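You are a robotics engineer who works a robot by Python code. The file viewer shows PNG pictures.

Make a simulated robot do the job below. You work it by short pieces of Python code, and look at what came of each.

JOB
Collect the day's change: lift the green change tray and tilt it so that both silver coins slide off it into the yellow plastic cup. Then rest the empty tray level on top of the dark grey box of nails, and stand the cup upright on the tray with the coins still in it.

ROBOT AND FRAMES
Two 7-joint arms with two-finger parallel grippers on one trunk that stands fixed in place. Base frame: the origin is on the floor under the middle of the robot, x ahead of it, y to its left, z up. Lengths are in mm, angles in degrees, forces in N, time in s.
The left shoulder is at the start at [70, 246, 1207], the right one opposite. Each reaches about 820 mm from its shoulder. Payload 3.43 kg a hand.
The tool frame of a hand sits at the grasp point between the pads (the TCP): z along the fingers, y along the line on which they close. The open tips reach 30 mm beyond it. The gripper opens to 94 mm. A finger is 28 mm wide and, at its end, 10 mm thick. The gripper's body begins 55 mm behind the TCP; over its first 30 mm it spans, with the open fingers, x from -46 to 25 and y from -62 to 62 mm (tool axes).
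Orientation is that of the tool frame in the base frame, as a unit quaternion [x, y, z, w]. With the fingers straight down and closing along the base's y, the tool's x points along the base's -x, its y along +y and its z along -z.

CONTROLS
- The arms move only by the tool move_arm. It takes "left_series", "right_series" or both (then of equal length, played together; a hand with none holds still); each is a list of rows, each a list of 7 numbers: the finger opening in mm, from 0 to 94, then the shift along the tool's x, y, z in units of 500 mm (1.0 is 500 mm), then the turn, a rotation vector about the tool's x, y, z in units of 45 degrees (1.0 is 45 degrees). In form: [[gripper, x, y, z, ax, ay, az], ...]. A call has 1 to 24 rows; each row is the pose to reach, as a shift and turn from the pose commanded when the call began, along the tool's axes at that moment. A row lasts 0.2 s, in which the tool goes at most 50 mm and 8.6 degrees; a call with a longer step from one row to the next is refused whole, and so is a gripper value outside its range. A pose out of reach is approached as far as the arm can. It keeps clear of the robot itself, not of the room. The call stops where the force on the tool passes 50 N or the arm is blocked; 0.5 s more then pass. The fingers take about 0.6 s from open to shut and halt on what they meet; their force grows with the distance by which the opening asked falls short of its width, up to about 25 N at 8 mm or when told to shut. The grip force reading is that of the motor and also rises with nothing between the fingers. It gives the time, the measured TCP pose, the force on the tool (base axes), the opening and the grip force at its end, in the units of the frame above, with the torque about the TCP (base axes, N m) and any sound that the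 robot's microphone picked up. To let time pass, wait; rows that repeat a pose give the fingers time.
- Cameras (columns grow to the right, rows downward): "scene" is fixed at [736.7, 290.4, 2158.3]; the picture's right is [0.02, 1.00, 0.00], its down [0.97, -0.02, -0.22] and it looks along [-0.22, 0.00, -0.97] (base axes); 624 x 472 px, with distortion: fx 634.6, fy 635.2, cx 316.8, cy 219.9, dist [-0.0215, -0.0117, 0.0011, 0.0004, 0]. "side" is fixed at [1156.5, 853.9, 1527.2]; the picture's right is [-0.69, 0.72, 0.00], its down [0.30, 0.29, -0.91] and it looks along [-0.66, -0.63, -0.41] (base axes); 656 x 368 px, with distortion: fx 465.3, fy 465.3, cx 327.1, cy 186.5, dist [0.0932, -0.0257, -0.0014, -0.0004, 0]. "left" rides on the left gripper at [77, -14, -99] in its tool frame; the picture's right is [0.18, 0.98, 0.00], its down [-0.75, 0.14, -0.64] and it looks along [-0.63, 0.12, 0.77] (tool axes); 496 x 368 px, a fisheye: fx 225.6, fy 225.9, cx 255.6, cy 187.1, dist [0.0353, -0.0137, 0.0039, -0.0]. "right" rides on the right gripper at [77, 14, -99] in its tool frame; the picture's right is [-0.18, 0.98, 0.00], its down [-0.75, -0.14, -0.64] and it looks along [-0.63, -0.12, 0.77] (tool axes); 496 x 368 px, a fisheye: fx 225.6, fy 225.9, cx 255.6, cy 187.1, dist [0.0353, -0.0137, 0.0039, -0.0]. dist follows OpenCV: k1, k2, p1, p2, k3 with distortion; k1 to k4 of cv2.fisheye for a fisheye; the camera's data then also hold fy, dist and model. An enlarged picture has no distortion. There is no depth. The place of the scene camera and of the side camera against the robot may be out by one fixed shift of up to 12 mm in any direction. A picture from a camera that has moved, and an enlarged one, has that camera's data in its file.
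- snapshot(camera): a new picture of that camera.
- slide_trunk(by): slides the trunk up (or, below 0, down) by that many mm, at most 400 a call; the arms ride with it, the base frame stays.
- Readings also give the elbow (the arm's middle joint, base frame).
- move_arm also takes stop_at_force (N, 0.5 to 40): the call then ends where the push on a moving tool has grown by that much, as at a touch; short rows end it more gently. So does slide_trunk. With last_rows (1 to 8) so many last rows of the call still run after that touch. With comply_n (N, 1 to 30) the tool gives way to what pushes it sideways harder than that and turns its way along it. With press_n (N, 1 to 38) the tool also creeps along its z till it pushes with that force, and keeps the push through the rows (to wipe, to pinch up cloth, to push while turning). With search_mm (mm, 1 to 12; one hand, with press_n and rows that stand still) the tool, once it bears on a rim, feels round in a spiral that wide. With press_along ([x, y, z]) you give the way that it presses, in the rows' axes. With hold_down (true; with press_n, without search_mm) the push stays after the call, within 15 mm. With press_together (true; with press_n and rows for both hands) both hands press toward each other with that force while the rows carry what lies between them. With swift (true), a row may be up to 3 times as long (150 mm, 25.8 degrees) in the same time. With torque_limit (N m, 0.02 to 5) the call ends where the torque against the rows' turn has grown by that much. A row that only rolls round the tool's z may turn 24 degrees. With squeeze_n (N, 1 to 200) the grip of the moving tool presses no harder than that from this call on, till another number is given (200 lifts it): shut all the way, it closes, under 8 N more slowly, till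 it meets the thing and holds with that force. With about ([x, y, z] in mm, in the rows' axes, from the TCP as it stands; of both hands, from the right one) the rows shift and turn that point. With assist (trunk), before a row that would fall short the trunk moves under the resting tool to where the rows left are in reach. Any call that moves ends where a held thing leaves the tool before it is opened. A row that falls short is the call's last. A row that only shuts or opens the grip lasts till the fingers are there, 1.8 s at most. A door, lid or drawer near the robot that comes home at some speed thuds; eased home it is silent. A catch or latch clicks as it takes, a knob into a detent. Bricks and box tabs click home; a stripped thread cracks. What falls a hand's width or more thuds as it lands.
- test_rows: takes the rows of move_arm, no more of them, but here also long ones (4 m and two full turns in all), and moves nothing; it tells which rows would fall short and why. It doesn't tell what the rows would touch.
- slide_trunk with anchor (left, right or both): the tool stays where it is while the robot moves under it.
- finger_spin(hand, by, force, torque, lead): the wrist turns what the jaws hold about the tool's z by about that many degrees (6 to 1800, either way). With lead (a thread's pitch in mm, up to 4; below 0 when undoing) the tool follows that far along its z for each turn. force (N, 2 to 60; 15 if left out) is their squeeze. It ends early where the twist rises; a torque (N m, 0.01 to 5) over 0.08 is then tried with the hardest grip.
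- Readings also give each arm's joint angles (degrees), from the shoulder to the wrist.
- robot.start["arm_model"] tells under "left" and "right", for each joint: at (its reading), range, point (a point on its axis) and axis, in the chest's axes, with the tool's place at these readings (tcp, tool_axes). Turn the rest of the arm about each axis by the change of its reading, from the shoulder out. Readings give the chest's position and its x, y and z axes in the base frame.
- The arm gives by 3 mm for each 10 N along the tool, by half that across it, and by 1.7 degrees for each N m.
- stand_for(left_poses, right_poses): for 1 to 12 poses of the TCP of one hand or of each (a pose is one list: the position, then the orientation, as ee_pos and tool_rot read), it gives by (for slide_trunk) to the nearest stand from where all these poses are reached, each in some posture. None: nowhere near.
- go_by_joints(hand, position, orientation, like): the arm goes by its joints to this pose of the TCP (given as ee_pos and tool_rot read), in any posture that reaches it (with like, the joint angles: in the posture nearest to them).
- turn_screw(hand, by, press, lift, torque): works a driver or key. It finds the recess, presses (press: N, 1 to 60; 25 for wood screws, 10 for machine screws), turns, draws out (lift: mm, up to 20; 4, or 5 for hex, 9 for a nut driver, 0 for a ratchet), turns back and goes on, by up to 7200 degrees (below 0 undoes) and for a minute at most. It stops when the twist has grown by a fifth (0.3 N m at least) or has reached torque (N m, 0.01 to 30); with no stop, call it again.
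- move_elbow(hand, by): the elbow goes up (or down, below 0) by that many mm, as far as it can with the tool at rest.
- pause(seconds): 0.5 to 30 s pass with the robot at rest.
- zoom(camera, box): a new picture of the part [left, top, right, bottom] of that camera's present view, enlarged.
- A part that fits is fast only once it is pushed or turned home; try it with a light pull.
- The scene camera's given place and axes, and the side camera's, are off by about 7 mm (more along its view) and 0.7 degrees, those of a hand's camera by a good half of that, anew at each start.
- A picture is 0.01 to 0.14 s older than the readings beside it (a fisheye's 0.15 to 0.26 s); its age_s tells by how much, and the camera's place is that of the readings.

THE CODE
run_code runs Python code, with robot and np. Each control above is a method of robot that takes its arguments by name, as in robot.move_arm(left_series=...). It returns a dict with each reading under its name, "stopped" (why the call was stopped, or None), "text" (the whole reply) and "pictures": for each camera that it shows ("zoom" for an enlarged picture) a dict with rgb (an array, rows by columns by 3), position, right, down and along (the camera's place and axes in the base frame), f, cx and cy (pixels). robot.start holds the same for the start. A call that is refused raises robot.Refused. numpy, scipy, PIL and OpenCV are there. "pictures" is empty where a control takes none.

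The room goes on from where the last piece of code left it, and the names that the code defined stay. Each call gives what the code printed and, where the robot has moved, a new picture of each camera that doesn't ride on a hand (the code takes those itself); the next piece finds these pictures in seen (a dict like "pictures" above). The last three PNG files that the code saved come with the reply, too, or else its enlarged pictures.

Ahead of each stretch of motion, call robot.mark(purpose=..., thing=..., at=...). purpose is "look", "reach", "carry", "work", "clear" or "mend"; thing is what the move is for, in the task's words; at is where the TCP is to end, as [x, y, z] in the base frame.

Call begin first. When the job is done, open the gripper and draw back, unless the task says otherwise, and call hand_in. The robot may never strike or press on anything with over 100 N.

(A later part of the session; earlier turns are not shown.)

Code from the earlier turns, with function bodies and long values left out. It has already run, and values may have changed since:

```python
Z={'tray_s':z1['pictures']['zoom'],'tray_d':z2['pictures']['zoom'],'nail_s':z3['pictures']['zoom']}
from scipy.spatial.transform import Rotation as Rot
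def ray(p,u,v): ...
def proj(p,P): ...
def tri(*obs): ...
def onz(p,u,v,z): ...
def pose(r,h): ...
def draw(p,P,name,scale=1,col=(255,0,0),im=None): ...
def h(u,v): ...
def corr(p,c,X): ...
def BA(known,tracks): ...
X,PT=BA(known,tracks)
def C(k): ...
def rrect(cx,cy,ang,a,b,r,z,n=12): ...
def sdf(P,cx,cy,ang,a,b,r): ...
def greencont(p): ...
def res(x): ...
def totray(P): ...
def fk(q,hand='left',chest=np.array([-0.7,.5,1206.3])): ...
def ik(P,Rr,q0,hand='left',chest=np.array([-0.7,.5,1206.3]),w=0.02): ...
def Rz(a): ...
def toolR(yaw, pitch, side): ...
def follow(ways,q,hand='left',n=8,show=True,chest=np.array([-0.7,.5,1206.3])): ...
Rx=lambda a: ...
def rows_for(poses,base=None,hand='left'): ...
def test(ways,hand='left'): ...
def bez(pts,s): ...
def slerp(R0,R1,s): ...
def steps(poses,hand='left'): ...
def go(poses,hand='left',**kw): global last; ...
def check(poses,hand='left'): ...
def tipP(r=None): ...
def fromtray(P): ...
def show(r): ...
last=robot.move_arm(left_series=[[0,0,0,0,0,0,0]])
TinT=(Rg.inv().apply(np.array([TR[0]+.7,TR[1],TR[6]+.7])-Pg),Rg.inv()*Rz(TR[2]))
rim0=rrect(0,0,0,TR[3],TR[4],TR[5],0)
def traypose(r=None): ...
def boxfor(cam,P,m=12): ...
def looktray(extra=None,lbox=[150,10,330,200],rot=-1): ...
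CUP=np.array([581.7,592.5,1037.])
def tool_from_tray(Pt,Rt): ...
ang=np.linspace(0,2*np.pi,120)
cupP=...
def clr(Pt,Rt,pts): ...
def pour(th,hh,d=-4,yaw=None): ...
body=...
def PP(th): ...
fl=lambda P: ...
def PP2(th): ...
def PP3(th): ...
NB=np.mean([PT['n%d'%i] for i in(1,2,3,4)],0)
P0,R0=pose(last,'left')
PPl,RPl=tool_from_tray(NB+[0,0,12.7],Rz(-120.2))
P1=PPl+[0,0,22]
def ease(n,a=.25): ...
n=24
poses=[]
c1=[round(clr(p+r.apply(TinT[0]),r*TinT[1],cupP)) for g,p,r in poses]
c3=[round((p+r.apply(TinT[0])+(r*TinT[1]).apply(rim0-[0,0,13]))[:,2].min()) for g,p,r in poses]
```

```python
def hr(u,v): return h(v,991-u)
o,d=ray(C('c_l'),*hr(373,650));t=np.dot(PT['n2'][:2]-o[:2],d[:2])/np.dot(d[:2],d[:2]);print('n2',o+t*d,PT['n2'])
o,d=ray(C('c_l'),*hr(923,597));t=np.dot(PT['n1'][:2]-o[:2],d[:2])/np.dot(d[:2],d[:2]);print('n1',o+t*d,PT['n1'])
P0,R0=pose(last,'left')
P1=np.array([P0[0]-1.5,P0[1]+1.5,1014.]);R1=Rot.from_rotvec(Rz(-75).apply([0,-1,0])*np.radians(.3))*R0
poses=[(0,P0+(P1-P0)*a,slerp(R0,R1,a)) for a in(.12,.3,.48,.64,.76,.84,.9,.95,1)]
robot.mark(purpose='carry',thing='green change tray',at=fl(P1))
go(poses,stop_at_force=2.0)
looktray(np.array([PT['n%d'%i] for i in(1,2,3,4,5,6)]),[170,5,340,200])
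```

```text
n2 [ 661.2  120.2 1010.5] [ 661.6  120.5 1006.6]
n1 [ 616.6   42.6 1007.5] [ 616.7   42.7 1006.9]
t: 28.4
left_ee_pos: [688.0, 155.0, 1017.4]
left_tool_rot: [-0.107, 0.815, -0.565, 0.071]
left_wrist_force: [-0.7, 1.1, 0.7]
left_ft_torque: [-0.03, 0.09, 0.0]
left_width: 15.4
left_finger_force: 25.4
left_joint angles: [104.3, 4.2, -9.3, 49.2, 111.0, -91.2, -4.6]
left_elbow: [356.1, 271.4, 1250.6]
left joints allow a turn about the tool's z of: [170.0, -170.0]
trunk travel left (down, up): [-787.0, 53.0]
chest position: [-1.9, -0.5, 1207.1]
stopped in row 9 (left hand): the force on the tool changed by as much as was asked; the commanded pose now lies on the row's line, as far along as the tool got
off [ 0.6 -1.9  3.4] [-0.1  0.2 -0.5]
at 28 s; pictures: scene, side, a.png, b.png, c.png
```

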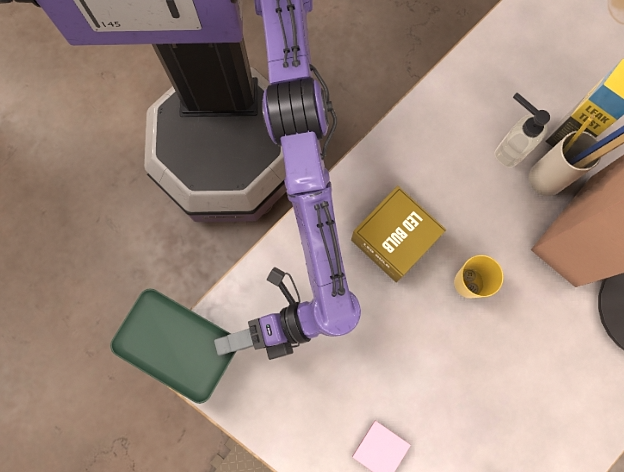

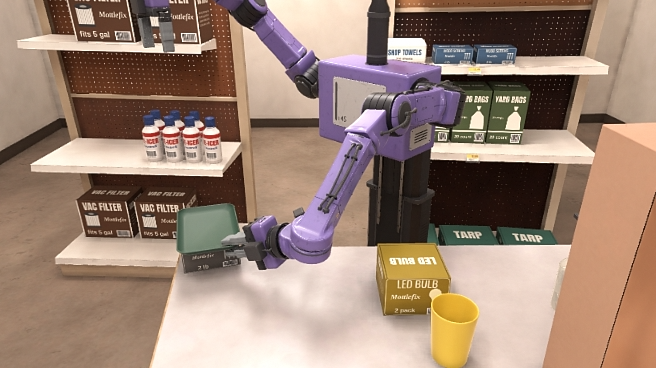

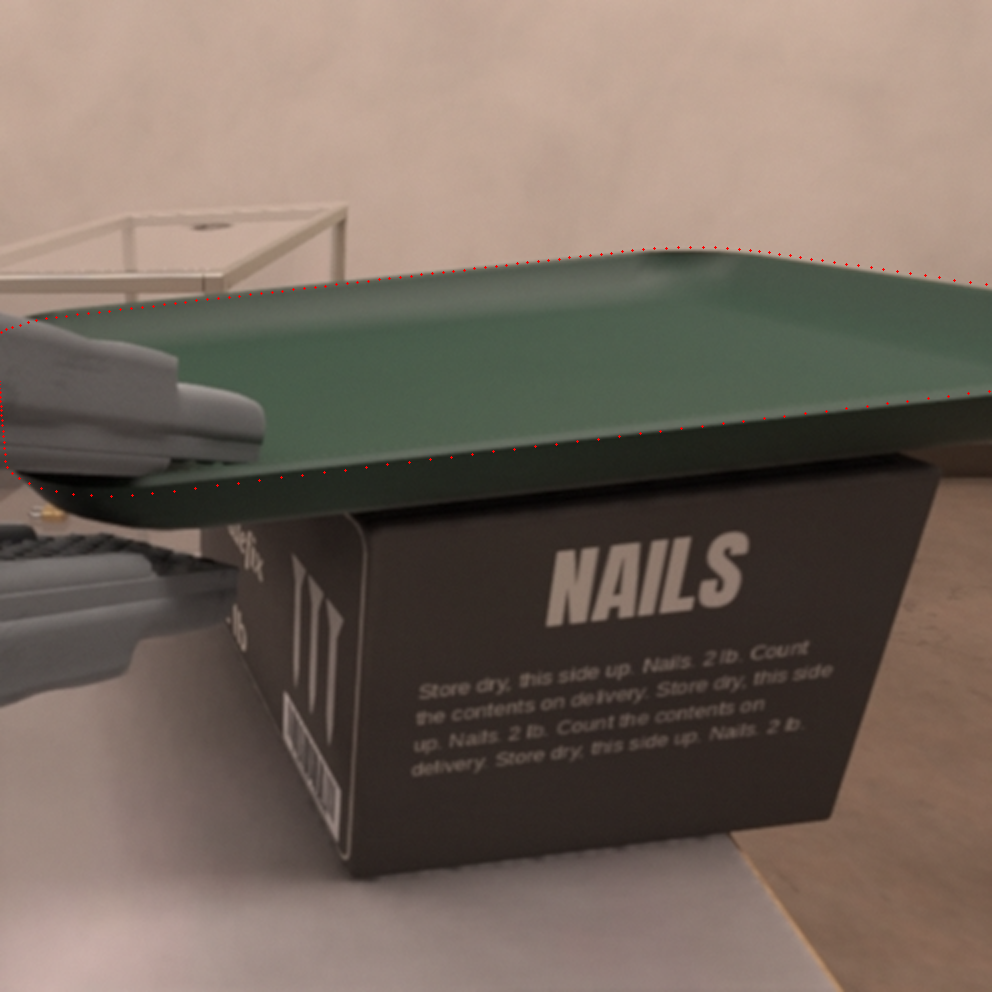

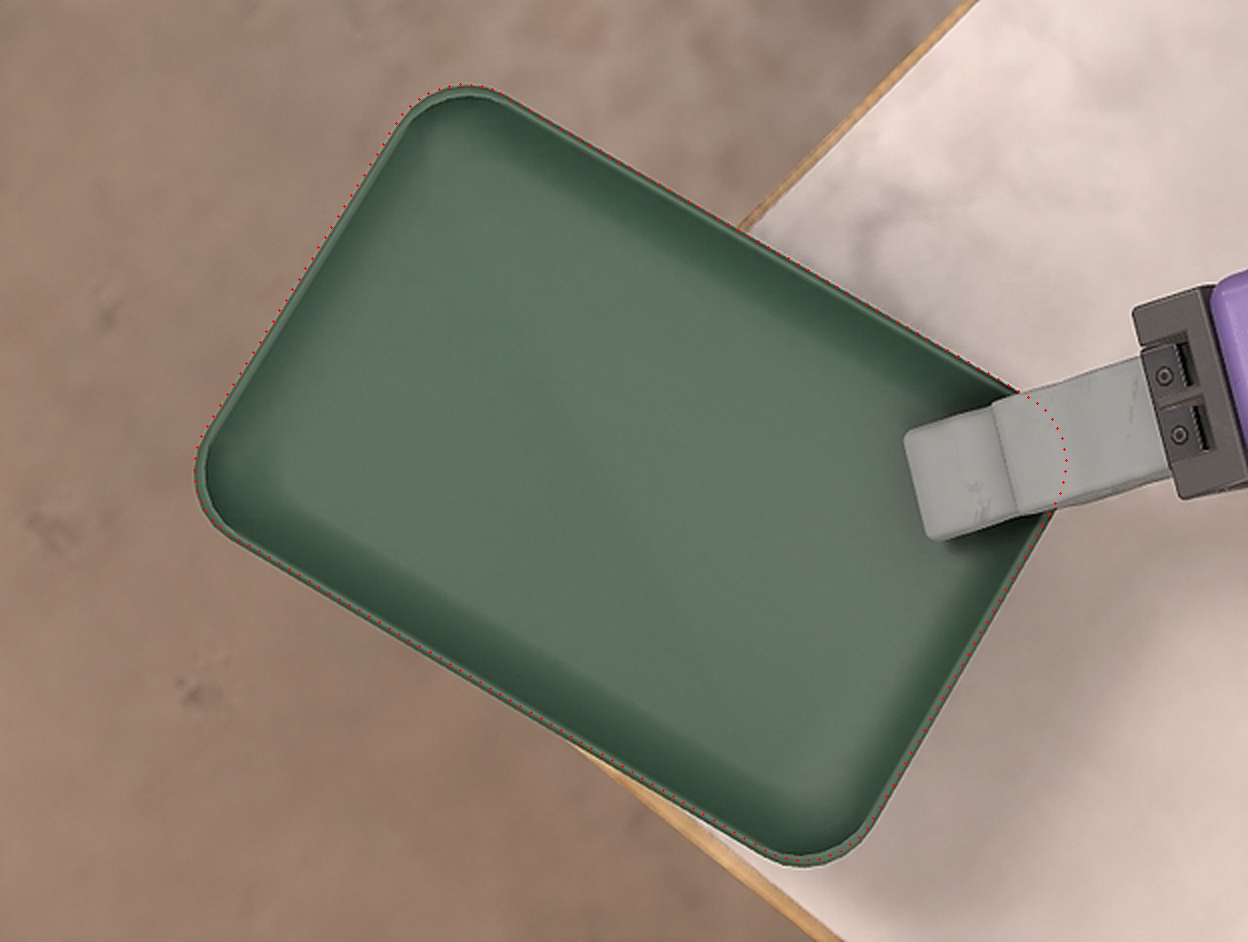

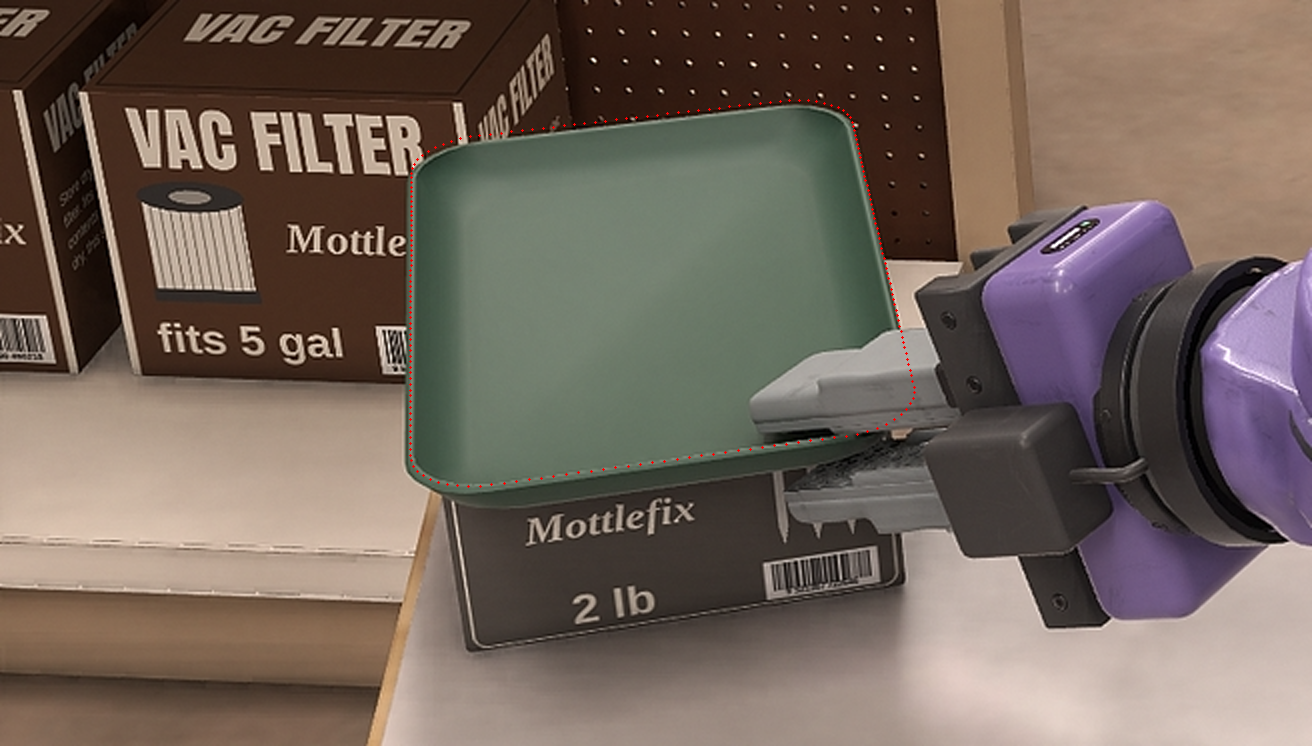

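```python
P0,R0=pose(last,'left');qn=np.array(last['left_joint angles'])
CT=np.array([14,0,10.])
def cupgrip(xy,zc,yaw,pitch=55):
    Rr=toolR(yaw,pitch,2);return np.array([xy[0],xy[1],zc])-Rr.apply(CT),Rr
for yaw in(0,15,30):
    Pc,Rc=cupgrip(CUP,1021,yaw);Pp,Rp=cupgrip(NB,1021+72,-20)
    print('yaw',yaw,np.degrees((R0.inv()*Rc).magnitude()))
    ways=[(P0+R0.apply([0,0,-55]),R0),(Pc+Rc.apply([0,0,-85]),Rc),(Pc,Rc),(Pc+[10,-20,125],Rc),(Pp+[0,0,50],Rp),(Pp,Rp),(Pp+Rp.apply([0,0,-130]),Rp)]
    test(ways);follow(ways,qn)
```

```text
yaw 0 148.4387739344337
left hand would fall short: row 5 (row 5: the arm would meet the robot's body; short by 96.0 mm and 4.0 degrees; another posture of the arm reaches the last pose; with assist the robot looks for a place from which the rows are in reach)
[ 675.   204.8 1036.7] err 0.0 0.0 q [108.   9. -11.  53. 110. -96.  -4.] elb [ 349.  297. 1269.] wr [ 630.  377. 1103.]
[ 515.7  592.5 1090.8] err 0.0 0.0 q [136.  10. -54.  90.  93. -62. 105.] elb [ 278.  321. 1395.] wr [ 407.  593. 1246.]
[ 564.5  592.5 1021.2] err 0.0 0.0 q [124.  14. -47.  79.  97. -56. 104.] elb [ 309.  340. 1343.] wr [ 455.  593. 1177.]
[ 574.5  572.5 1146.2] err 0.0 0.0 q [134.   7. -54.  78.  89. -66. 122.] elb [ 286.  304. 1392.] wr [ 465.  573. 1302.]
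[ 674.4   57.5 1143.2] err 0.0 0.0 q [143. -23.  -1.  74.  46. -40. 166.] elb [ 254.  134. 1401.] wr [ 572.   95. 1299.]
[ 674.4   57.5 1093.2] err 0.0 0.0 q [138. -23.  -0.  77.  46. -32. 161.] elb [ 268.  135. 1386.] wr [ 572.   95. 1249.]
[ 604.3   83.  1199.7] err 0.0 0.0 q [162. -20.   4.  93.  47. -41. 162.] elb [ 182.  146. 1455.] wr [ 502.  120. 1355.]
yaw 15 160.3131245431604
left hand would fall short: row 5 (row 5: the arm would meet the robot's body; short by 59.0 mm and 5.0 degrees; another posture of the arm reaches the last pose; with assist the robot looks for a place from which the rows are in reach)
[ 675.   204.8 1036.7] err 0.0 0.0 q [108.   9. -11.  53. 110. -96.  -4.] elb [ 349.  297. 1269.] wr [ 630.  377. 1103.]
[ 518.   575.4 1090.8] err 0.0 0.0 q [138.   4. -51.  97.  90. -48. 114.] elb [ 274.  288. 1409.] wr [ 413.  547. 1246.]
[ 565.1  588.  1021.2] err 0.0 0.0 q [126.  10. -45.  85.  94. -43. 112.] elb [ 309.  318. 1355.] wr [ 460.  560. 1177.]
[ 575.1  568.  1146.2] err 0.0 0.0 q [135.   1. -53.  84.  83. -55. 133.] elb [ 286.  276. 1399.] wr [ 470.  540. 1302.]
[ 674.4   57.5 1143.2] err 0.0 0.0 q [143. -23.  -1.  74.  46. -40. 166.] elb [ 254.  134. 1401.] wr [ 572.   95. 1299.]
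[ 674.4   57.5 1093.2] err 0.0 0.0 q [138. -23.  -0.  77.  46. -32. 161.] elb [ 268.  135. 1386.] wr [ 572.   95. 1249.]
[ 604.3   83.  1199.7] err 0.0 0.0 q [162. -20.   4.  93.  47. -41. 162.] elb [ 182.  146. 1455.] wr [ 502.  120. 1355.]
yaw 30 172.31278813337224
every row is in reach
[ 675.   204.8 1036.7] err 0.0 0.0 q [108.   9. -11.  53. 110. -96.  -4.] elb [ 349.  297. 1269.] wr [ 630.  377. 1103.]
[ 524.6  559.5 1090.8] err 0.0 0.0 q [161.  28. -25. 101. 138.  20.  18.] elb [ 175.  394. 1434.] wr [ 430.  505. 1246.]
[ 566.8  583.9 1021.2] err 0.0 0.0 q [144.  34. -18.  87. 139.  16.  19.] elb [ 229.  417. 1380.] wr [ 472.  529. 1177.]
[ 576.8  563.9 1146.2] err 0.0 0.0 q [157.  29. -17.  86. 138.  35.  11.] elb [ 191.  397. 1424.] wr [ 482.  509. 1302.]
[ 674.4   57.5 1143.2] err 0.0 0.0 q [137.   1.  27.  74. 142.  38.   4.] elb [ 285.  236. 1401.] wr [ 572.   95. 1299.]
[ 674.4   57.5 1093.2] err 0.0 0.0 q [134.  -1.  25.  77. 142.  31.   8.] elb [ 297.  230. 1386.] wr [ 572.   95. 1249.]
[ 604.3   83.  1199.7] err 0.0 0.0 q [154.   7.  27.  93. 142.  39.   6.] elb [ 218.  269. 1456.] wr [ 502.  120. 1355.]
at 28 s; pictures: scene, side
```

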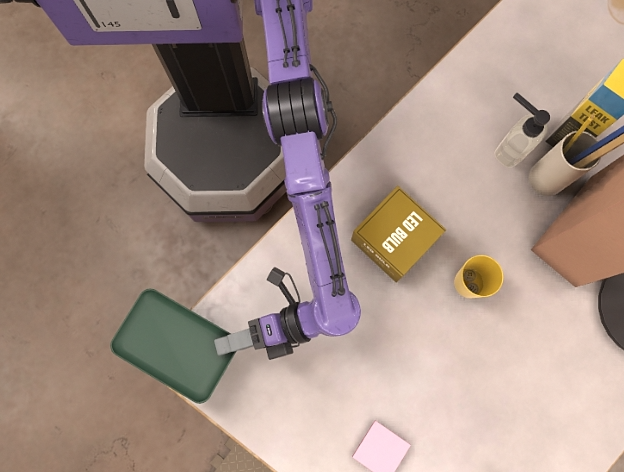

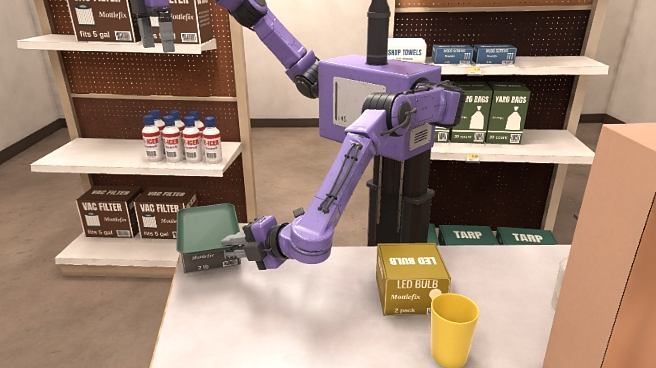

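```python
CT=np.array([-14,0,10.])
def cupgrip(xy,zc,yaw,pitch=55):
    Rr=toolR(yaw,pitch,0);return np.array([xy[0],xy[1],zc])-Rr.apply(CT),Rr
for yaw,yp,pit in((0,-35,60),(0,-45,60),(10,-40,60),(0,-40,50)):
    Pc,Rc=cupgrip(CUP,1021,yaw,pit);Pp,Rp=cupgrip(NB,1021+72,yp,pit)
    print('yaw',yaw,yp,pit,np.degrees((R0.inv()*Rc).magnitude()),'cam',Pc+Rc.apply([77,-14,-99]))
    ways=[(P0+R0.apply([0,0,-55]),R0),(Pc+Rc.apply([0,0,-85]),Rc),(Pc,Rc),(Pc+[10,-20,125],Rc),(Pp+[0,0,50],Rp),(Pp,Rp),(Pp+Rp.apply([0,0,-130]),Rp)]
    test(ways);follow(ways,qn)
```

```text
yaw 0 -35 60 72.6577416449949 cam [ 448.4  578.5 1069.9]
every row is in reach
[ 675.   204.8 1036.7] err 0.0 0.0 q [108.   9. -11.  53. 110. -96.  -4.] elb [ 349.  297. 1269.] wr [ 630.  377. 1103.]
[ 522.1  592.5 1096.3] err 0.0 0.0 q [126.   5. -62.  85. 101. -74. -65.] elb [ 308.  296. 1365.] wr [ 427.  592. 1261.]
[ 564.6  592.5 1022.7] err 0.0 0.0 q [116.   9. -56.  76. 104. -67. -66.] elb [ 331.  315. 1315.] wr [ 470.  592. 1187.]
[ 574.6  572.5 1147.7] err 0.0 0.0 q [127.   3. -62.  74.  96. -77. -51.] elb [ 308.  289. 1367.] wr [ 480.  572. 1312.]
[ 676.5   61.5 1144.7] err 0.0 0.0 q [137. -23.  -9.  66.  61. -57. -29.] elb [ 272.  138. 1384.] wr [ 599.  116. 1309.]
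[ 676.5   61.5 1094.7] err 0.0 0.0 q [134. -23.  -7.  69.  60. -50. -35.] elb [ 283.  137. 1371.] wr [ 599.  116. 1259.]
[ 623.3   98.8 1207.2] err 0.0 0.0 q [154. -20.  -6.  81.  61. -60. -32.] elb [ 216.  150. 1438.] wr [ 545.  153. 1372.]
yaw 0 -45 60 72.6577416449949 cam [ 448.4  578.5 1069.9]
every row is in reach
[ 675.   204.8 1036.7] err 0.0 0.0 q [108.   9. -11.  53. 110. -96.  -4.] elb [ 349.  297. 1269.] wr [ 630.  377. 1103.]
[ 522.1  592.5 1096.3] err 0.0 0.0 q [126.   5. -62.  85. 101. -74. -65.] elb [ 308.  296. 1365.] wr [ 427.  592. 1261.]
[ 564.6  592.5 1022.7] err 0.0 0.0 q [116.   9. -56.  76. 104. -67. -66.] elb [ 331.  315. 1315.] wr [ 470.  592. 1187.]
[ 574.6  572.5 1147.7] err 0.0 0.0 q [127.   3. -62.  74.  96. -77. -51.] elb [ 308.  289. 1367.] wr [ 480.  572. 1312.]
[ 678.5   63.8 1144.7] err 0.0 0.0 q [134. -23. -13.  63.  70. -65. -39.] elb [ 282.  140. 1374.] wr [ 611.  131. 1309.]
[ 678.5   63.8 1094.7] err 0.0 0.0 q [131. -23. -12.  66.  70. -58. -45.] elb [ 291.  139. 1361.] wr [ 611.  131. 1259.]
[ 632.5  109.7 1207.2] err 0.0 0.0 q [149. -20. -11.  76.  69. -69. -43.] elb [ 235.  154. 1427.] wr [ 565.  177. 1372.]
yaw 10 -40 60 73.96353676736963 cam [ 452.8  555.6 1069.9]
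every row is in reach
[ 675.   204.8 1036.7] err 0.0 0.0 q [108.   9. -11.  53. 110. -96.  -4.] elb [ 349.  297. 1269.] wr [ 630.  377. 1103.]
[ 523.   582.1 1096.3] err 0.0 0.0 q [126.  -1. -63.  90. 101. -68. -58.] elb [ 312.  269. 1365.] wr [ 429.  566. 1261.]
[ 564.8  589.5 1022.7] err 0.0 0.0 q [115.   4. -58.  80. 105. -62. -59.] elb [ 335.  294. 1315.] wr [ 471.  573. 1187.]
[ 574.8  569.5 1147.7] err 0.0 0.0 q [126.  -1. -64.  78.  96. -72. -43.] elb [ 312.  268. 1365.] wr [ 481.  553. 1312.]
[ 677.4   62.7 1144.7] err 0.0 0.0 q [136. -23. -11.  65.  65. -61. -35.] elb [ 277.  139. 1380.] wr [ 605.  124. 1309.]
[ 677.4   62.7 1094.7] err 0.0 0.0 q [133. -23. -10.  68.  65. -54. -40.] elb [ 287.  138. 1366.] wr [ 605.  124. 1259.]
[ 627.7  104.4 1207.2] err 0.0 0.0 q [152. -20.  -9.  79.  65. -65. -38.] elb [ 225.  152. 1433.] wr [ 555.  166. 1372.]
yaw 0 -40 50 75.5996992126999 cam [ 441.9  578.5 1046. ]
every row is in reach
[ 675.   204.8 1036.7] err 0.0 0.0 q [108.   9. -11.  53. 110. -96.  -4.] elb [ 349.  297. 1269.] wr [ 630.  377. 1103.]
[ 509.9  592.5 1084.8] err 0.0 0.0 q [128.   5. -61.  94. 115. -72. -81.] elb [ 303.  299. 1371.] wr [ 388.  592. 1230.]
[ 564.5  592.5 1019.7] err 0.0 0.0 q [117.   9. -55.  82. 118. -66. -81.] elb [ 328.  317. 1319.] wr [ 442.  592. 1165.]
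[ 574.5  572.5 1144.7] err 0.0 0.0 q [128.   2. -61.  82. 108. -72. -64.] elb [ 305.  282. 1373.] wr [ 452.  572. 1290.]
[ 677.4   62.7 1141.7] err 0.0 0.0 q [140. -23.  -9.  75.  79. -50. -54.] elb [ 265.  138. 1392.] wr [ 584.  141. 1287.]
[ 677.4   62.7 1091.7] err 0.0 0.0 q [135. -22.  -8.  77.  81. -44. -62.] elb [ 279.  140. 1378.] wr [ 584.  141. 1237.]
[ 613.4  116.4 1191.2] err 0.0 0.0 q [157. -19.  -8.  93.  80. -54. -60.] elb [ 205.  154. 1447.] wr [ 520.  195. 1337.]
at 28 s; pictures: scene, side
```

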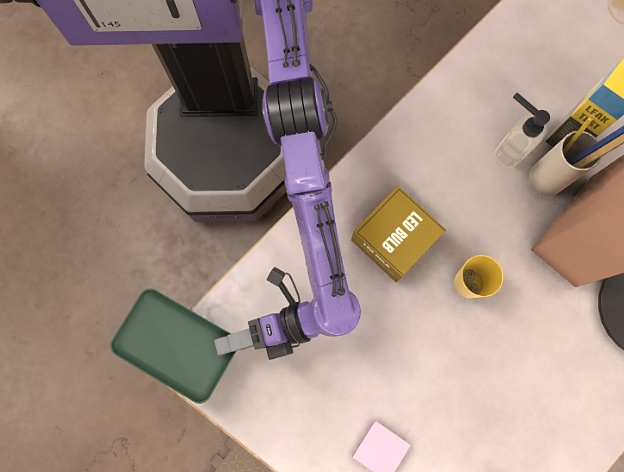

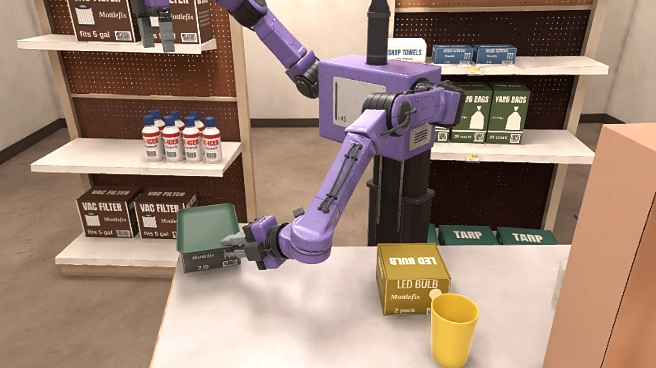

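```python
PtF,RtF=traypose()
Pc,Rc=cupgrip(CUP,1021,10,58);PRE=Pc+Rc.apply([0,0,-75])
B=P0+R0.apply([0,0,-55])
p1=[(44,P0,R0)]+[(44,P0+R0.apply([0,0,-d]),R0) for d in(5,17,34,55)]
n=18;t=(np.arange(n)+.5)/n;v=np.minimum(1,np.minimum(.65+t*2,np.sin(np.minimum(1,(1-t)/.35)*np.pi/2)));S=np.clip(np.cumsum(v)/v.sum(),0,1)
sr=np.r_[ease(15,.25),1,1,1]
p2=[(44+50*b,bez([B,B+R0.apply([0,0,-130]),PRE+[15,-100,45],PRE],a),slerp(R0,Rc,b)) for a,b in zip(S,sr)]
def handpts(g,P,Rr):
    f=[[x,s*(g/2+y),z] for x in(-15,0,15) for s in(-1,1) for y,z in((-2,30),(10,30),(-2,15),(-2,0),(16,0),(-2,-25))]
    b=[[x,y,z] for x in(-46,25) for y in(-65,65) for z in(-55,-110)]+[[77+x,-14+y,-105+z] for x in(-20,20) for y in(-20,20) for z in(-20,20)]+[[x,y,-190] for x in(-50,50) for y in(-50,50)]
    return P+Rr.apply(f+b)
def boxd(pts,c,angd,hs):
    q=np.abs(Rz(-angd).apply(pts-c))-hs;return (np.linalg.norm(np.maximum(q,0),axis=1)+np.minimum(q.max(1),0)).min()
def obst(pts):
    return [round(x) for x in(clr(PtF,RtF,pts),boxd(pts,[494.4,452.7,982],-45,[60,60,43]),boxd(pts,[484,825,1146],-43,[100,55,207]),np.min(np.linalg.norm(pts[:,None]-cupP[None],axis=2)))]
O=np.array([obst(handpts(*p)) for p in p1+p2]);print(O.T)
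ok=check(p1+p2)
if ok and O[:,1:].min()>15 and O[:,0].min()>2 and steps(p1+p2)[1]<8.6:
    robot.mark(purpose='clear',thing='green change tray',at=fl(B))
    go(p1)
    if not last['stopped']:
        B,Rb=pose(last,'left')
        p2=[(44+50*b,bez([B,B+R0.apply([0,0,-130]),PRE+[15,-100,45],PRE],a),slerp(Rb,Rc,b)) for a,b in zip(ease(18,.25),sr)]
        robot.mark(purpose='reach',thing='yellow plastic cup',at=fl(Pc))
        go(p2)
    Z['c_l']=robot.zoom(camera='left',box=[150,70,360,260])['pictures']['zoom']
    Z['c_s']=robot.zoom(camera='scene',box=[95,275,255,415])['pictures']['zoom']
    Z['c_d']=robot.zoom(camera='side',box=[160,190,270,285])['pictures']['zoom']
    draw(C('c_l'),cupP[:120],'a.png',2)
    for k,n_ in(('c_s','b.png'),('c_d','c.png')): draw(C(k),PtF+RtF.apply(rim0),n_,2)
```

```text
[[  2   4   9   8  16  34  52  75 100 125 151 177 203 229 255 280 304 327
  347 363 375 382 384]
 [ 94  91  82  70  58  54  60  69  60  59  50  52  37  23  31  41  52  46
   41  37  36  36  36]
 [392 387 376 360 340 324 306 286 262 239 217 198 181 168 157 151 136 123
  107  91  78  71  68]
 [221 216 205 190 171 156 141 133 134 133 124 117 106  91  70  46  32  29
   30  31  32  33  33]]
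(np.float64(30.2), np.float64(6.1)) every row is in reach
at 28 s; pictures: scene, side
```

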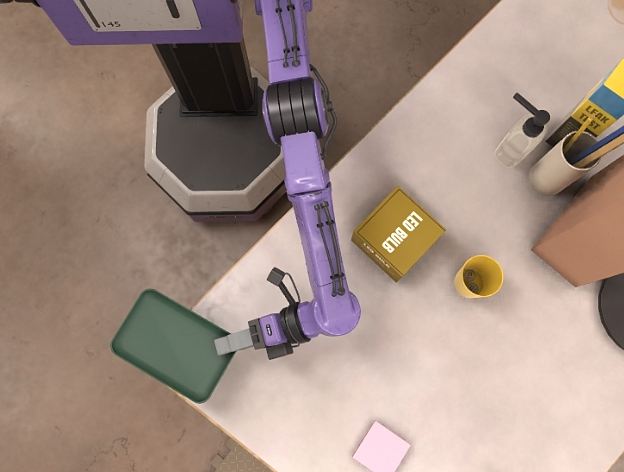

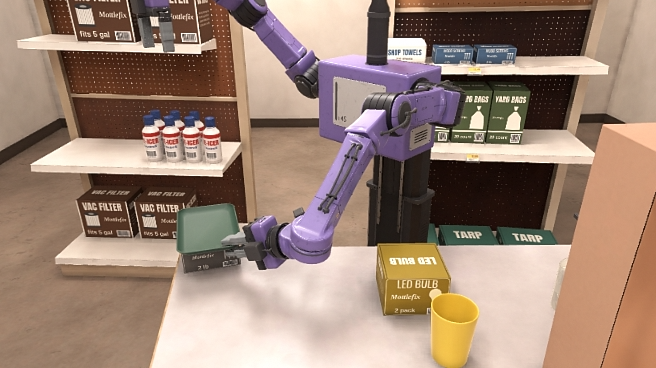

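```python
p1=[(50,P0,R0)]+[(50,P0+R0.apply([0,0,-d]),R0) for d in(6,20,39,55)]
robot.mark(purpose='clear',thing='green change tray',at=fl(B))
go(p1)
if not last['stopped']:
    B,Rb=pose(last,'left')
    p2=[(50+44*b,bez([B,B+R0.apply([0,0,-130])+[0,0,15],PRE+[15,-100,60],PRE],a),slerp(Rb,Rc,b)) for a,b in zip(ease(17,.25),np.r_[ease(15,.3),1,1])]
    O=np.array([obst(handpts(*p)) for p in p2]);print(O.min(0))
    if O.min()>10:
        robot.mark(purpose='reach',thing='yellow plastic cup',at=fl(Pc))
        go(p2)
Z['c_l']=robot.zoom(camera='left',box=[150,70,360,260])['pictures']['zoom']
Z['c_s']=robot.zoom(camera='scene',box=[95,275,255,415])['pictures']['zoom']
Z['c_d']=robot.zoom(camera='side',box=[160,190,270,285])['pictures']['zoom']
draw(C('c_l'),cupP[:120],'a.png',2)
for k,n_ in(('c_s','b.png'),('c_d','c.png')): draw(C(k),PtF+RtF.apply(rim0),n_,2)
```

```text
t: 30.1
left_ee_pos: [675.4, 206.5, 1037.6]
left_tool_rot: [-0.108, 0.815, -0.565, 0.07]
left_wrist_force: [0.1, -0.3, 1.3]
left_ft_torque: [-0.01, 0.03, 0.0]
left_width: 49.8
left_finger_force: 0.0
left_joint angles: [108.8, 9.6, -9.7, 53.5, 108.2, -95.7, -4.1]
left_elbow: [349.1, 302.2, 1269.5]
left joints allow a turn about the tool's z of: [170.0, -170.0]
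trunk travel left (down, up): [-787.0, 53.0]
chest position: [-2.0, -0.2, 1207.1]
off [0.4 1.7 0.9] [-0.   0.2  0. ]
[24 34 68 33]
t: 34.0
left_ee_pos: [524.7, 580.6, 1085.5]
left_tool_rot: [-0.084, 0.957, 0.026, 0.276]
left_wrist_force: [-0.5, -0.2, 0.3]
left_ft_torque: [0.0, 0.0, -0.01]
left_width: 91.7
left_finger_force: 0.0
left_joint angles: [127.8, 0.4, -59.5, 92.0, 101.2, -63.2, -63.6]
left_elbow: [309.0, 272.6, 1373.9]
left joints allow a turn about the tool's z of: [110.0, -230.0]
trunk travel left (down, up): [-787.0, 53.0]
chest position: [0.6, 0.5, 1206.7]
off [-0.9 -2.  -0.2] [ 0.2 -0.2  0.1]
at 34 s; pictures: scene, side, a.png, b.png, c.png
```

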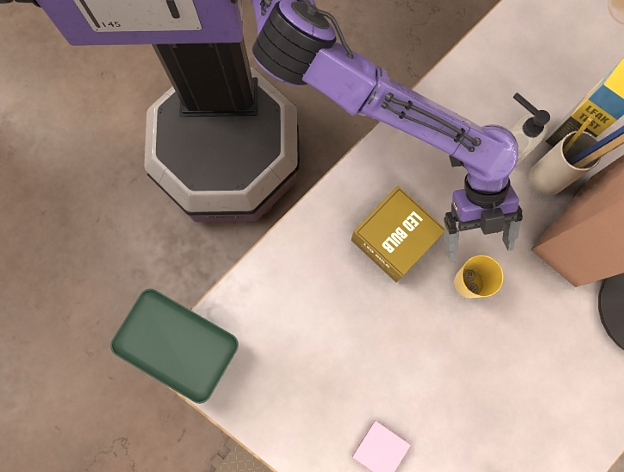

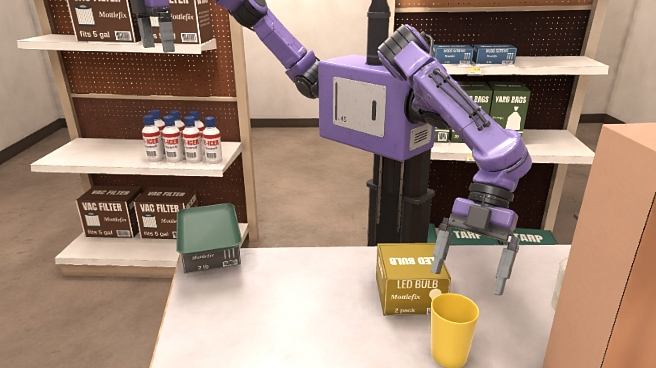

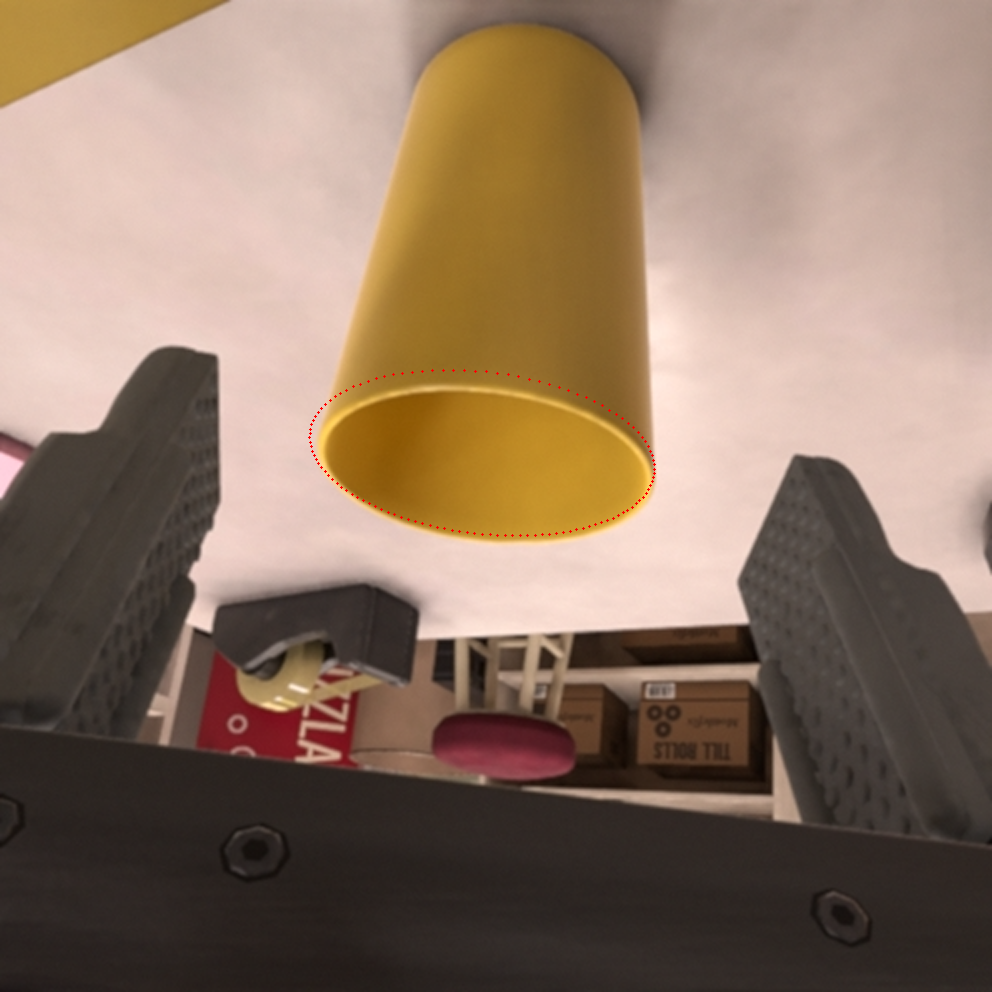

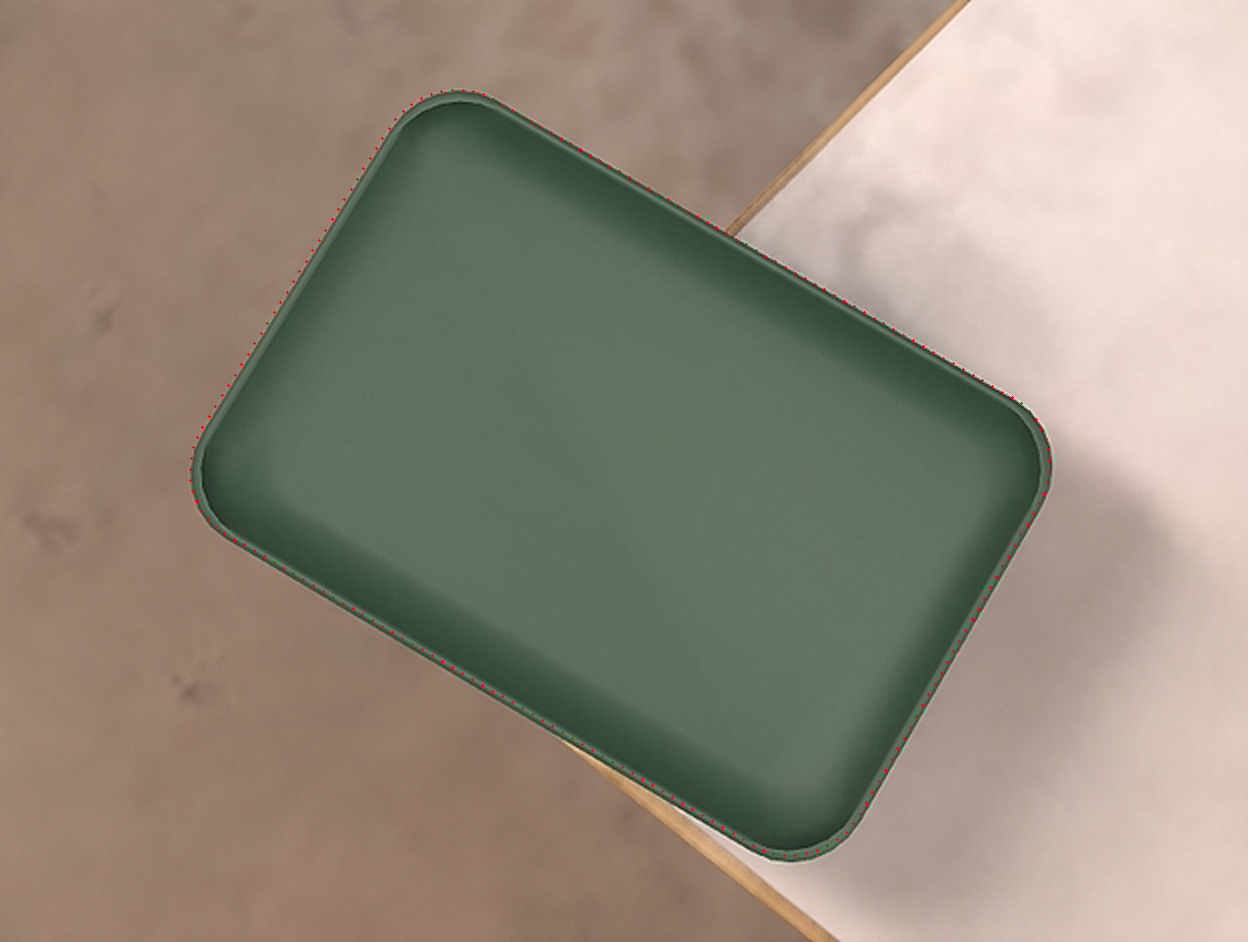

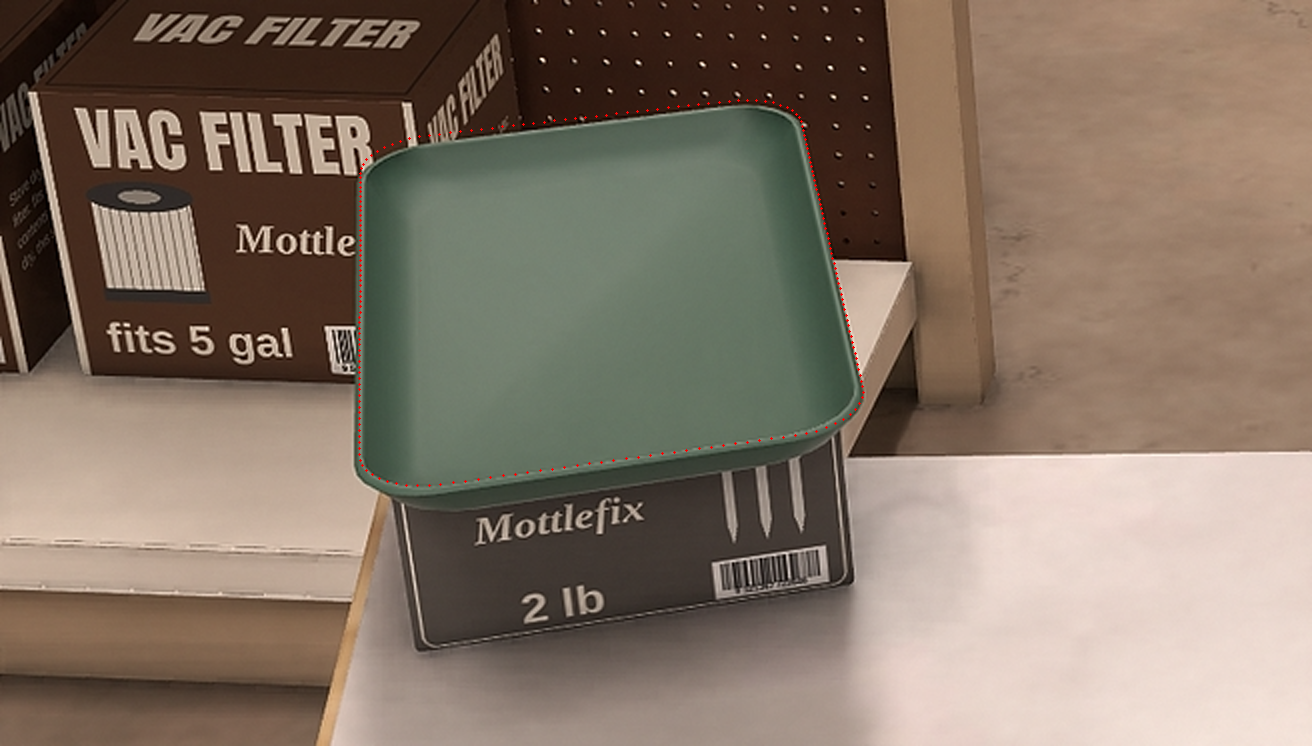

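```python
P0,R0=pose(last,'left')
Pc,Rc=cupgrip(CUP+[.8,.3,0],1021,10,58)
poses=[(94,P0+(Pc-P0)*a,slerp(R0,Rc,a)) for a in ease(7,.4)]
robot.mark(purpose='reach',thing='yellow plastic cup',at=fl(Pc))
go(poses)
if not last['stopped'] and np.linalg.norm(pose(last,'left')[0]-Pc)<4:
    last=robot.move_arm(left_series=[[0,0,0,0,0,0,0]],squeeze_n=12);show(last)
def lookcup(c):
    W=cupP[:120]-CUP+c;Bx=np.vstack([W+[0,0,40],W-[0,0,110]])
    Z['c_l']=robot.snapshot(camera='left')['pictures']['left']
    Z['c_s']=robot.zoom(camera='scene',box=boxfor('scene',Bx,25))['pictures']['zoom']
    Z['c_d']=robot.zoom(camera='side',box=boxfor('side',Bx))['pictures']['zoom']
    foot=np.c_[c[0]+29*np.cos(ang),c[1]+29*np.sin(ang),np.full(120,c[2]-98)]
    for k,n_ in(('c_l','a.png'),('c_s','b.png'),('c_d','c.png')): draw(C(k),np.vstack([W,foot])[::2],n_,2)
lookcup(CUP)
```

```text
t: 36.1
left_ee_pos: [565.9, 592.2, 1022.9]
left_tool_rot: [-0.086, 0.957, 0.023, 0.275]
left_wrist_force: [-1.0, 0.1, -0.1]
left_ft_torque: [0.0, 0.02, -0.01]
left_width: 91.7
left_finger_force: 0.0
left_joint angles: [117.4, 5.7, -55.2, 80.9, 104.3, -58.6, -63.0]
left_elbow: [327.4, 299.5, 1323.8]
left joints allow a turn about the tool's z of: [130.0, -230.0]
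trunk travel left (down, up): [-787.0, 53.0]
chest position: [0.6, 0.5, 1207.2]
off [0.3 2.4 0.8] [-0.2 -0.1  0.2]
t: 37.7
left_ee_pos: [566.1, 592.5, 1022.9]
left_tool_rot: [-0.085, 0.957, 0.023, 0.275]
left_wrist_force: [0.3, 0.7, 1.0]
left_mean force: [-0.05, 0.21, 0.16]
left_ft_torque: [0.01, 0.02, 0.01]
left_width: 72.8
left_finger_force: 12.1
left_joint angles: [117.5, 5.8, -55.1, 80.7, 104.0, -58.7, -62.7]
left_elbow: [332.1, 299.6, 1322.6]
left joints allow a turn about the tool's z of: [130.0, -230.0]
trunk travel left (down, up): [-787.0, 53.0]
chest position: [0.6, 0.6, 1207.2]
at 38 s; pictures: scene, side, a.png, b.png, c.png
```

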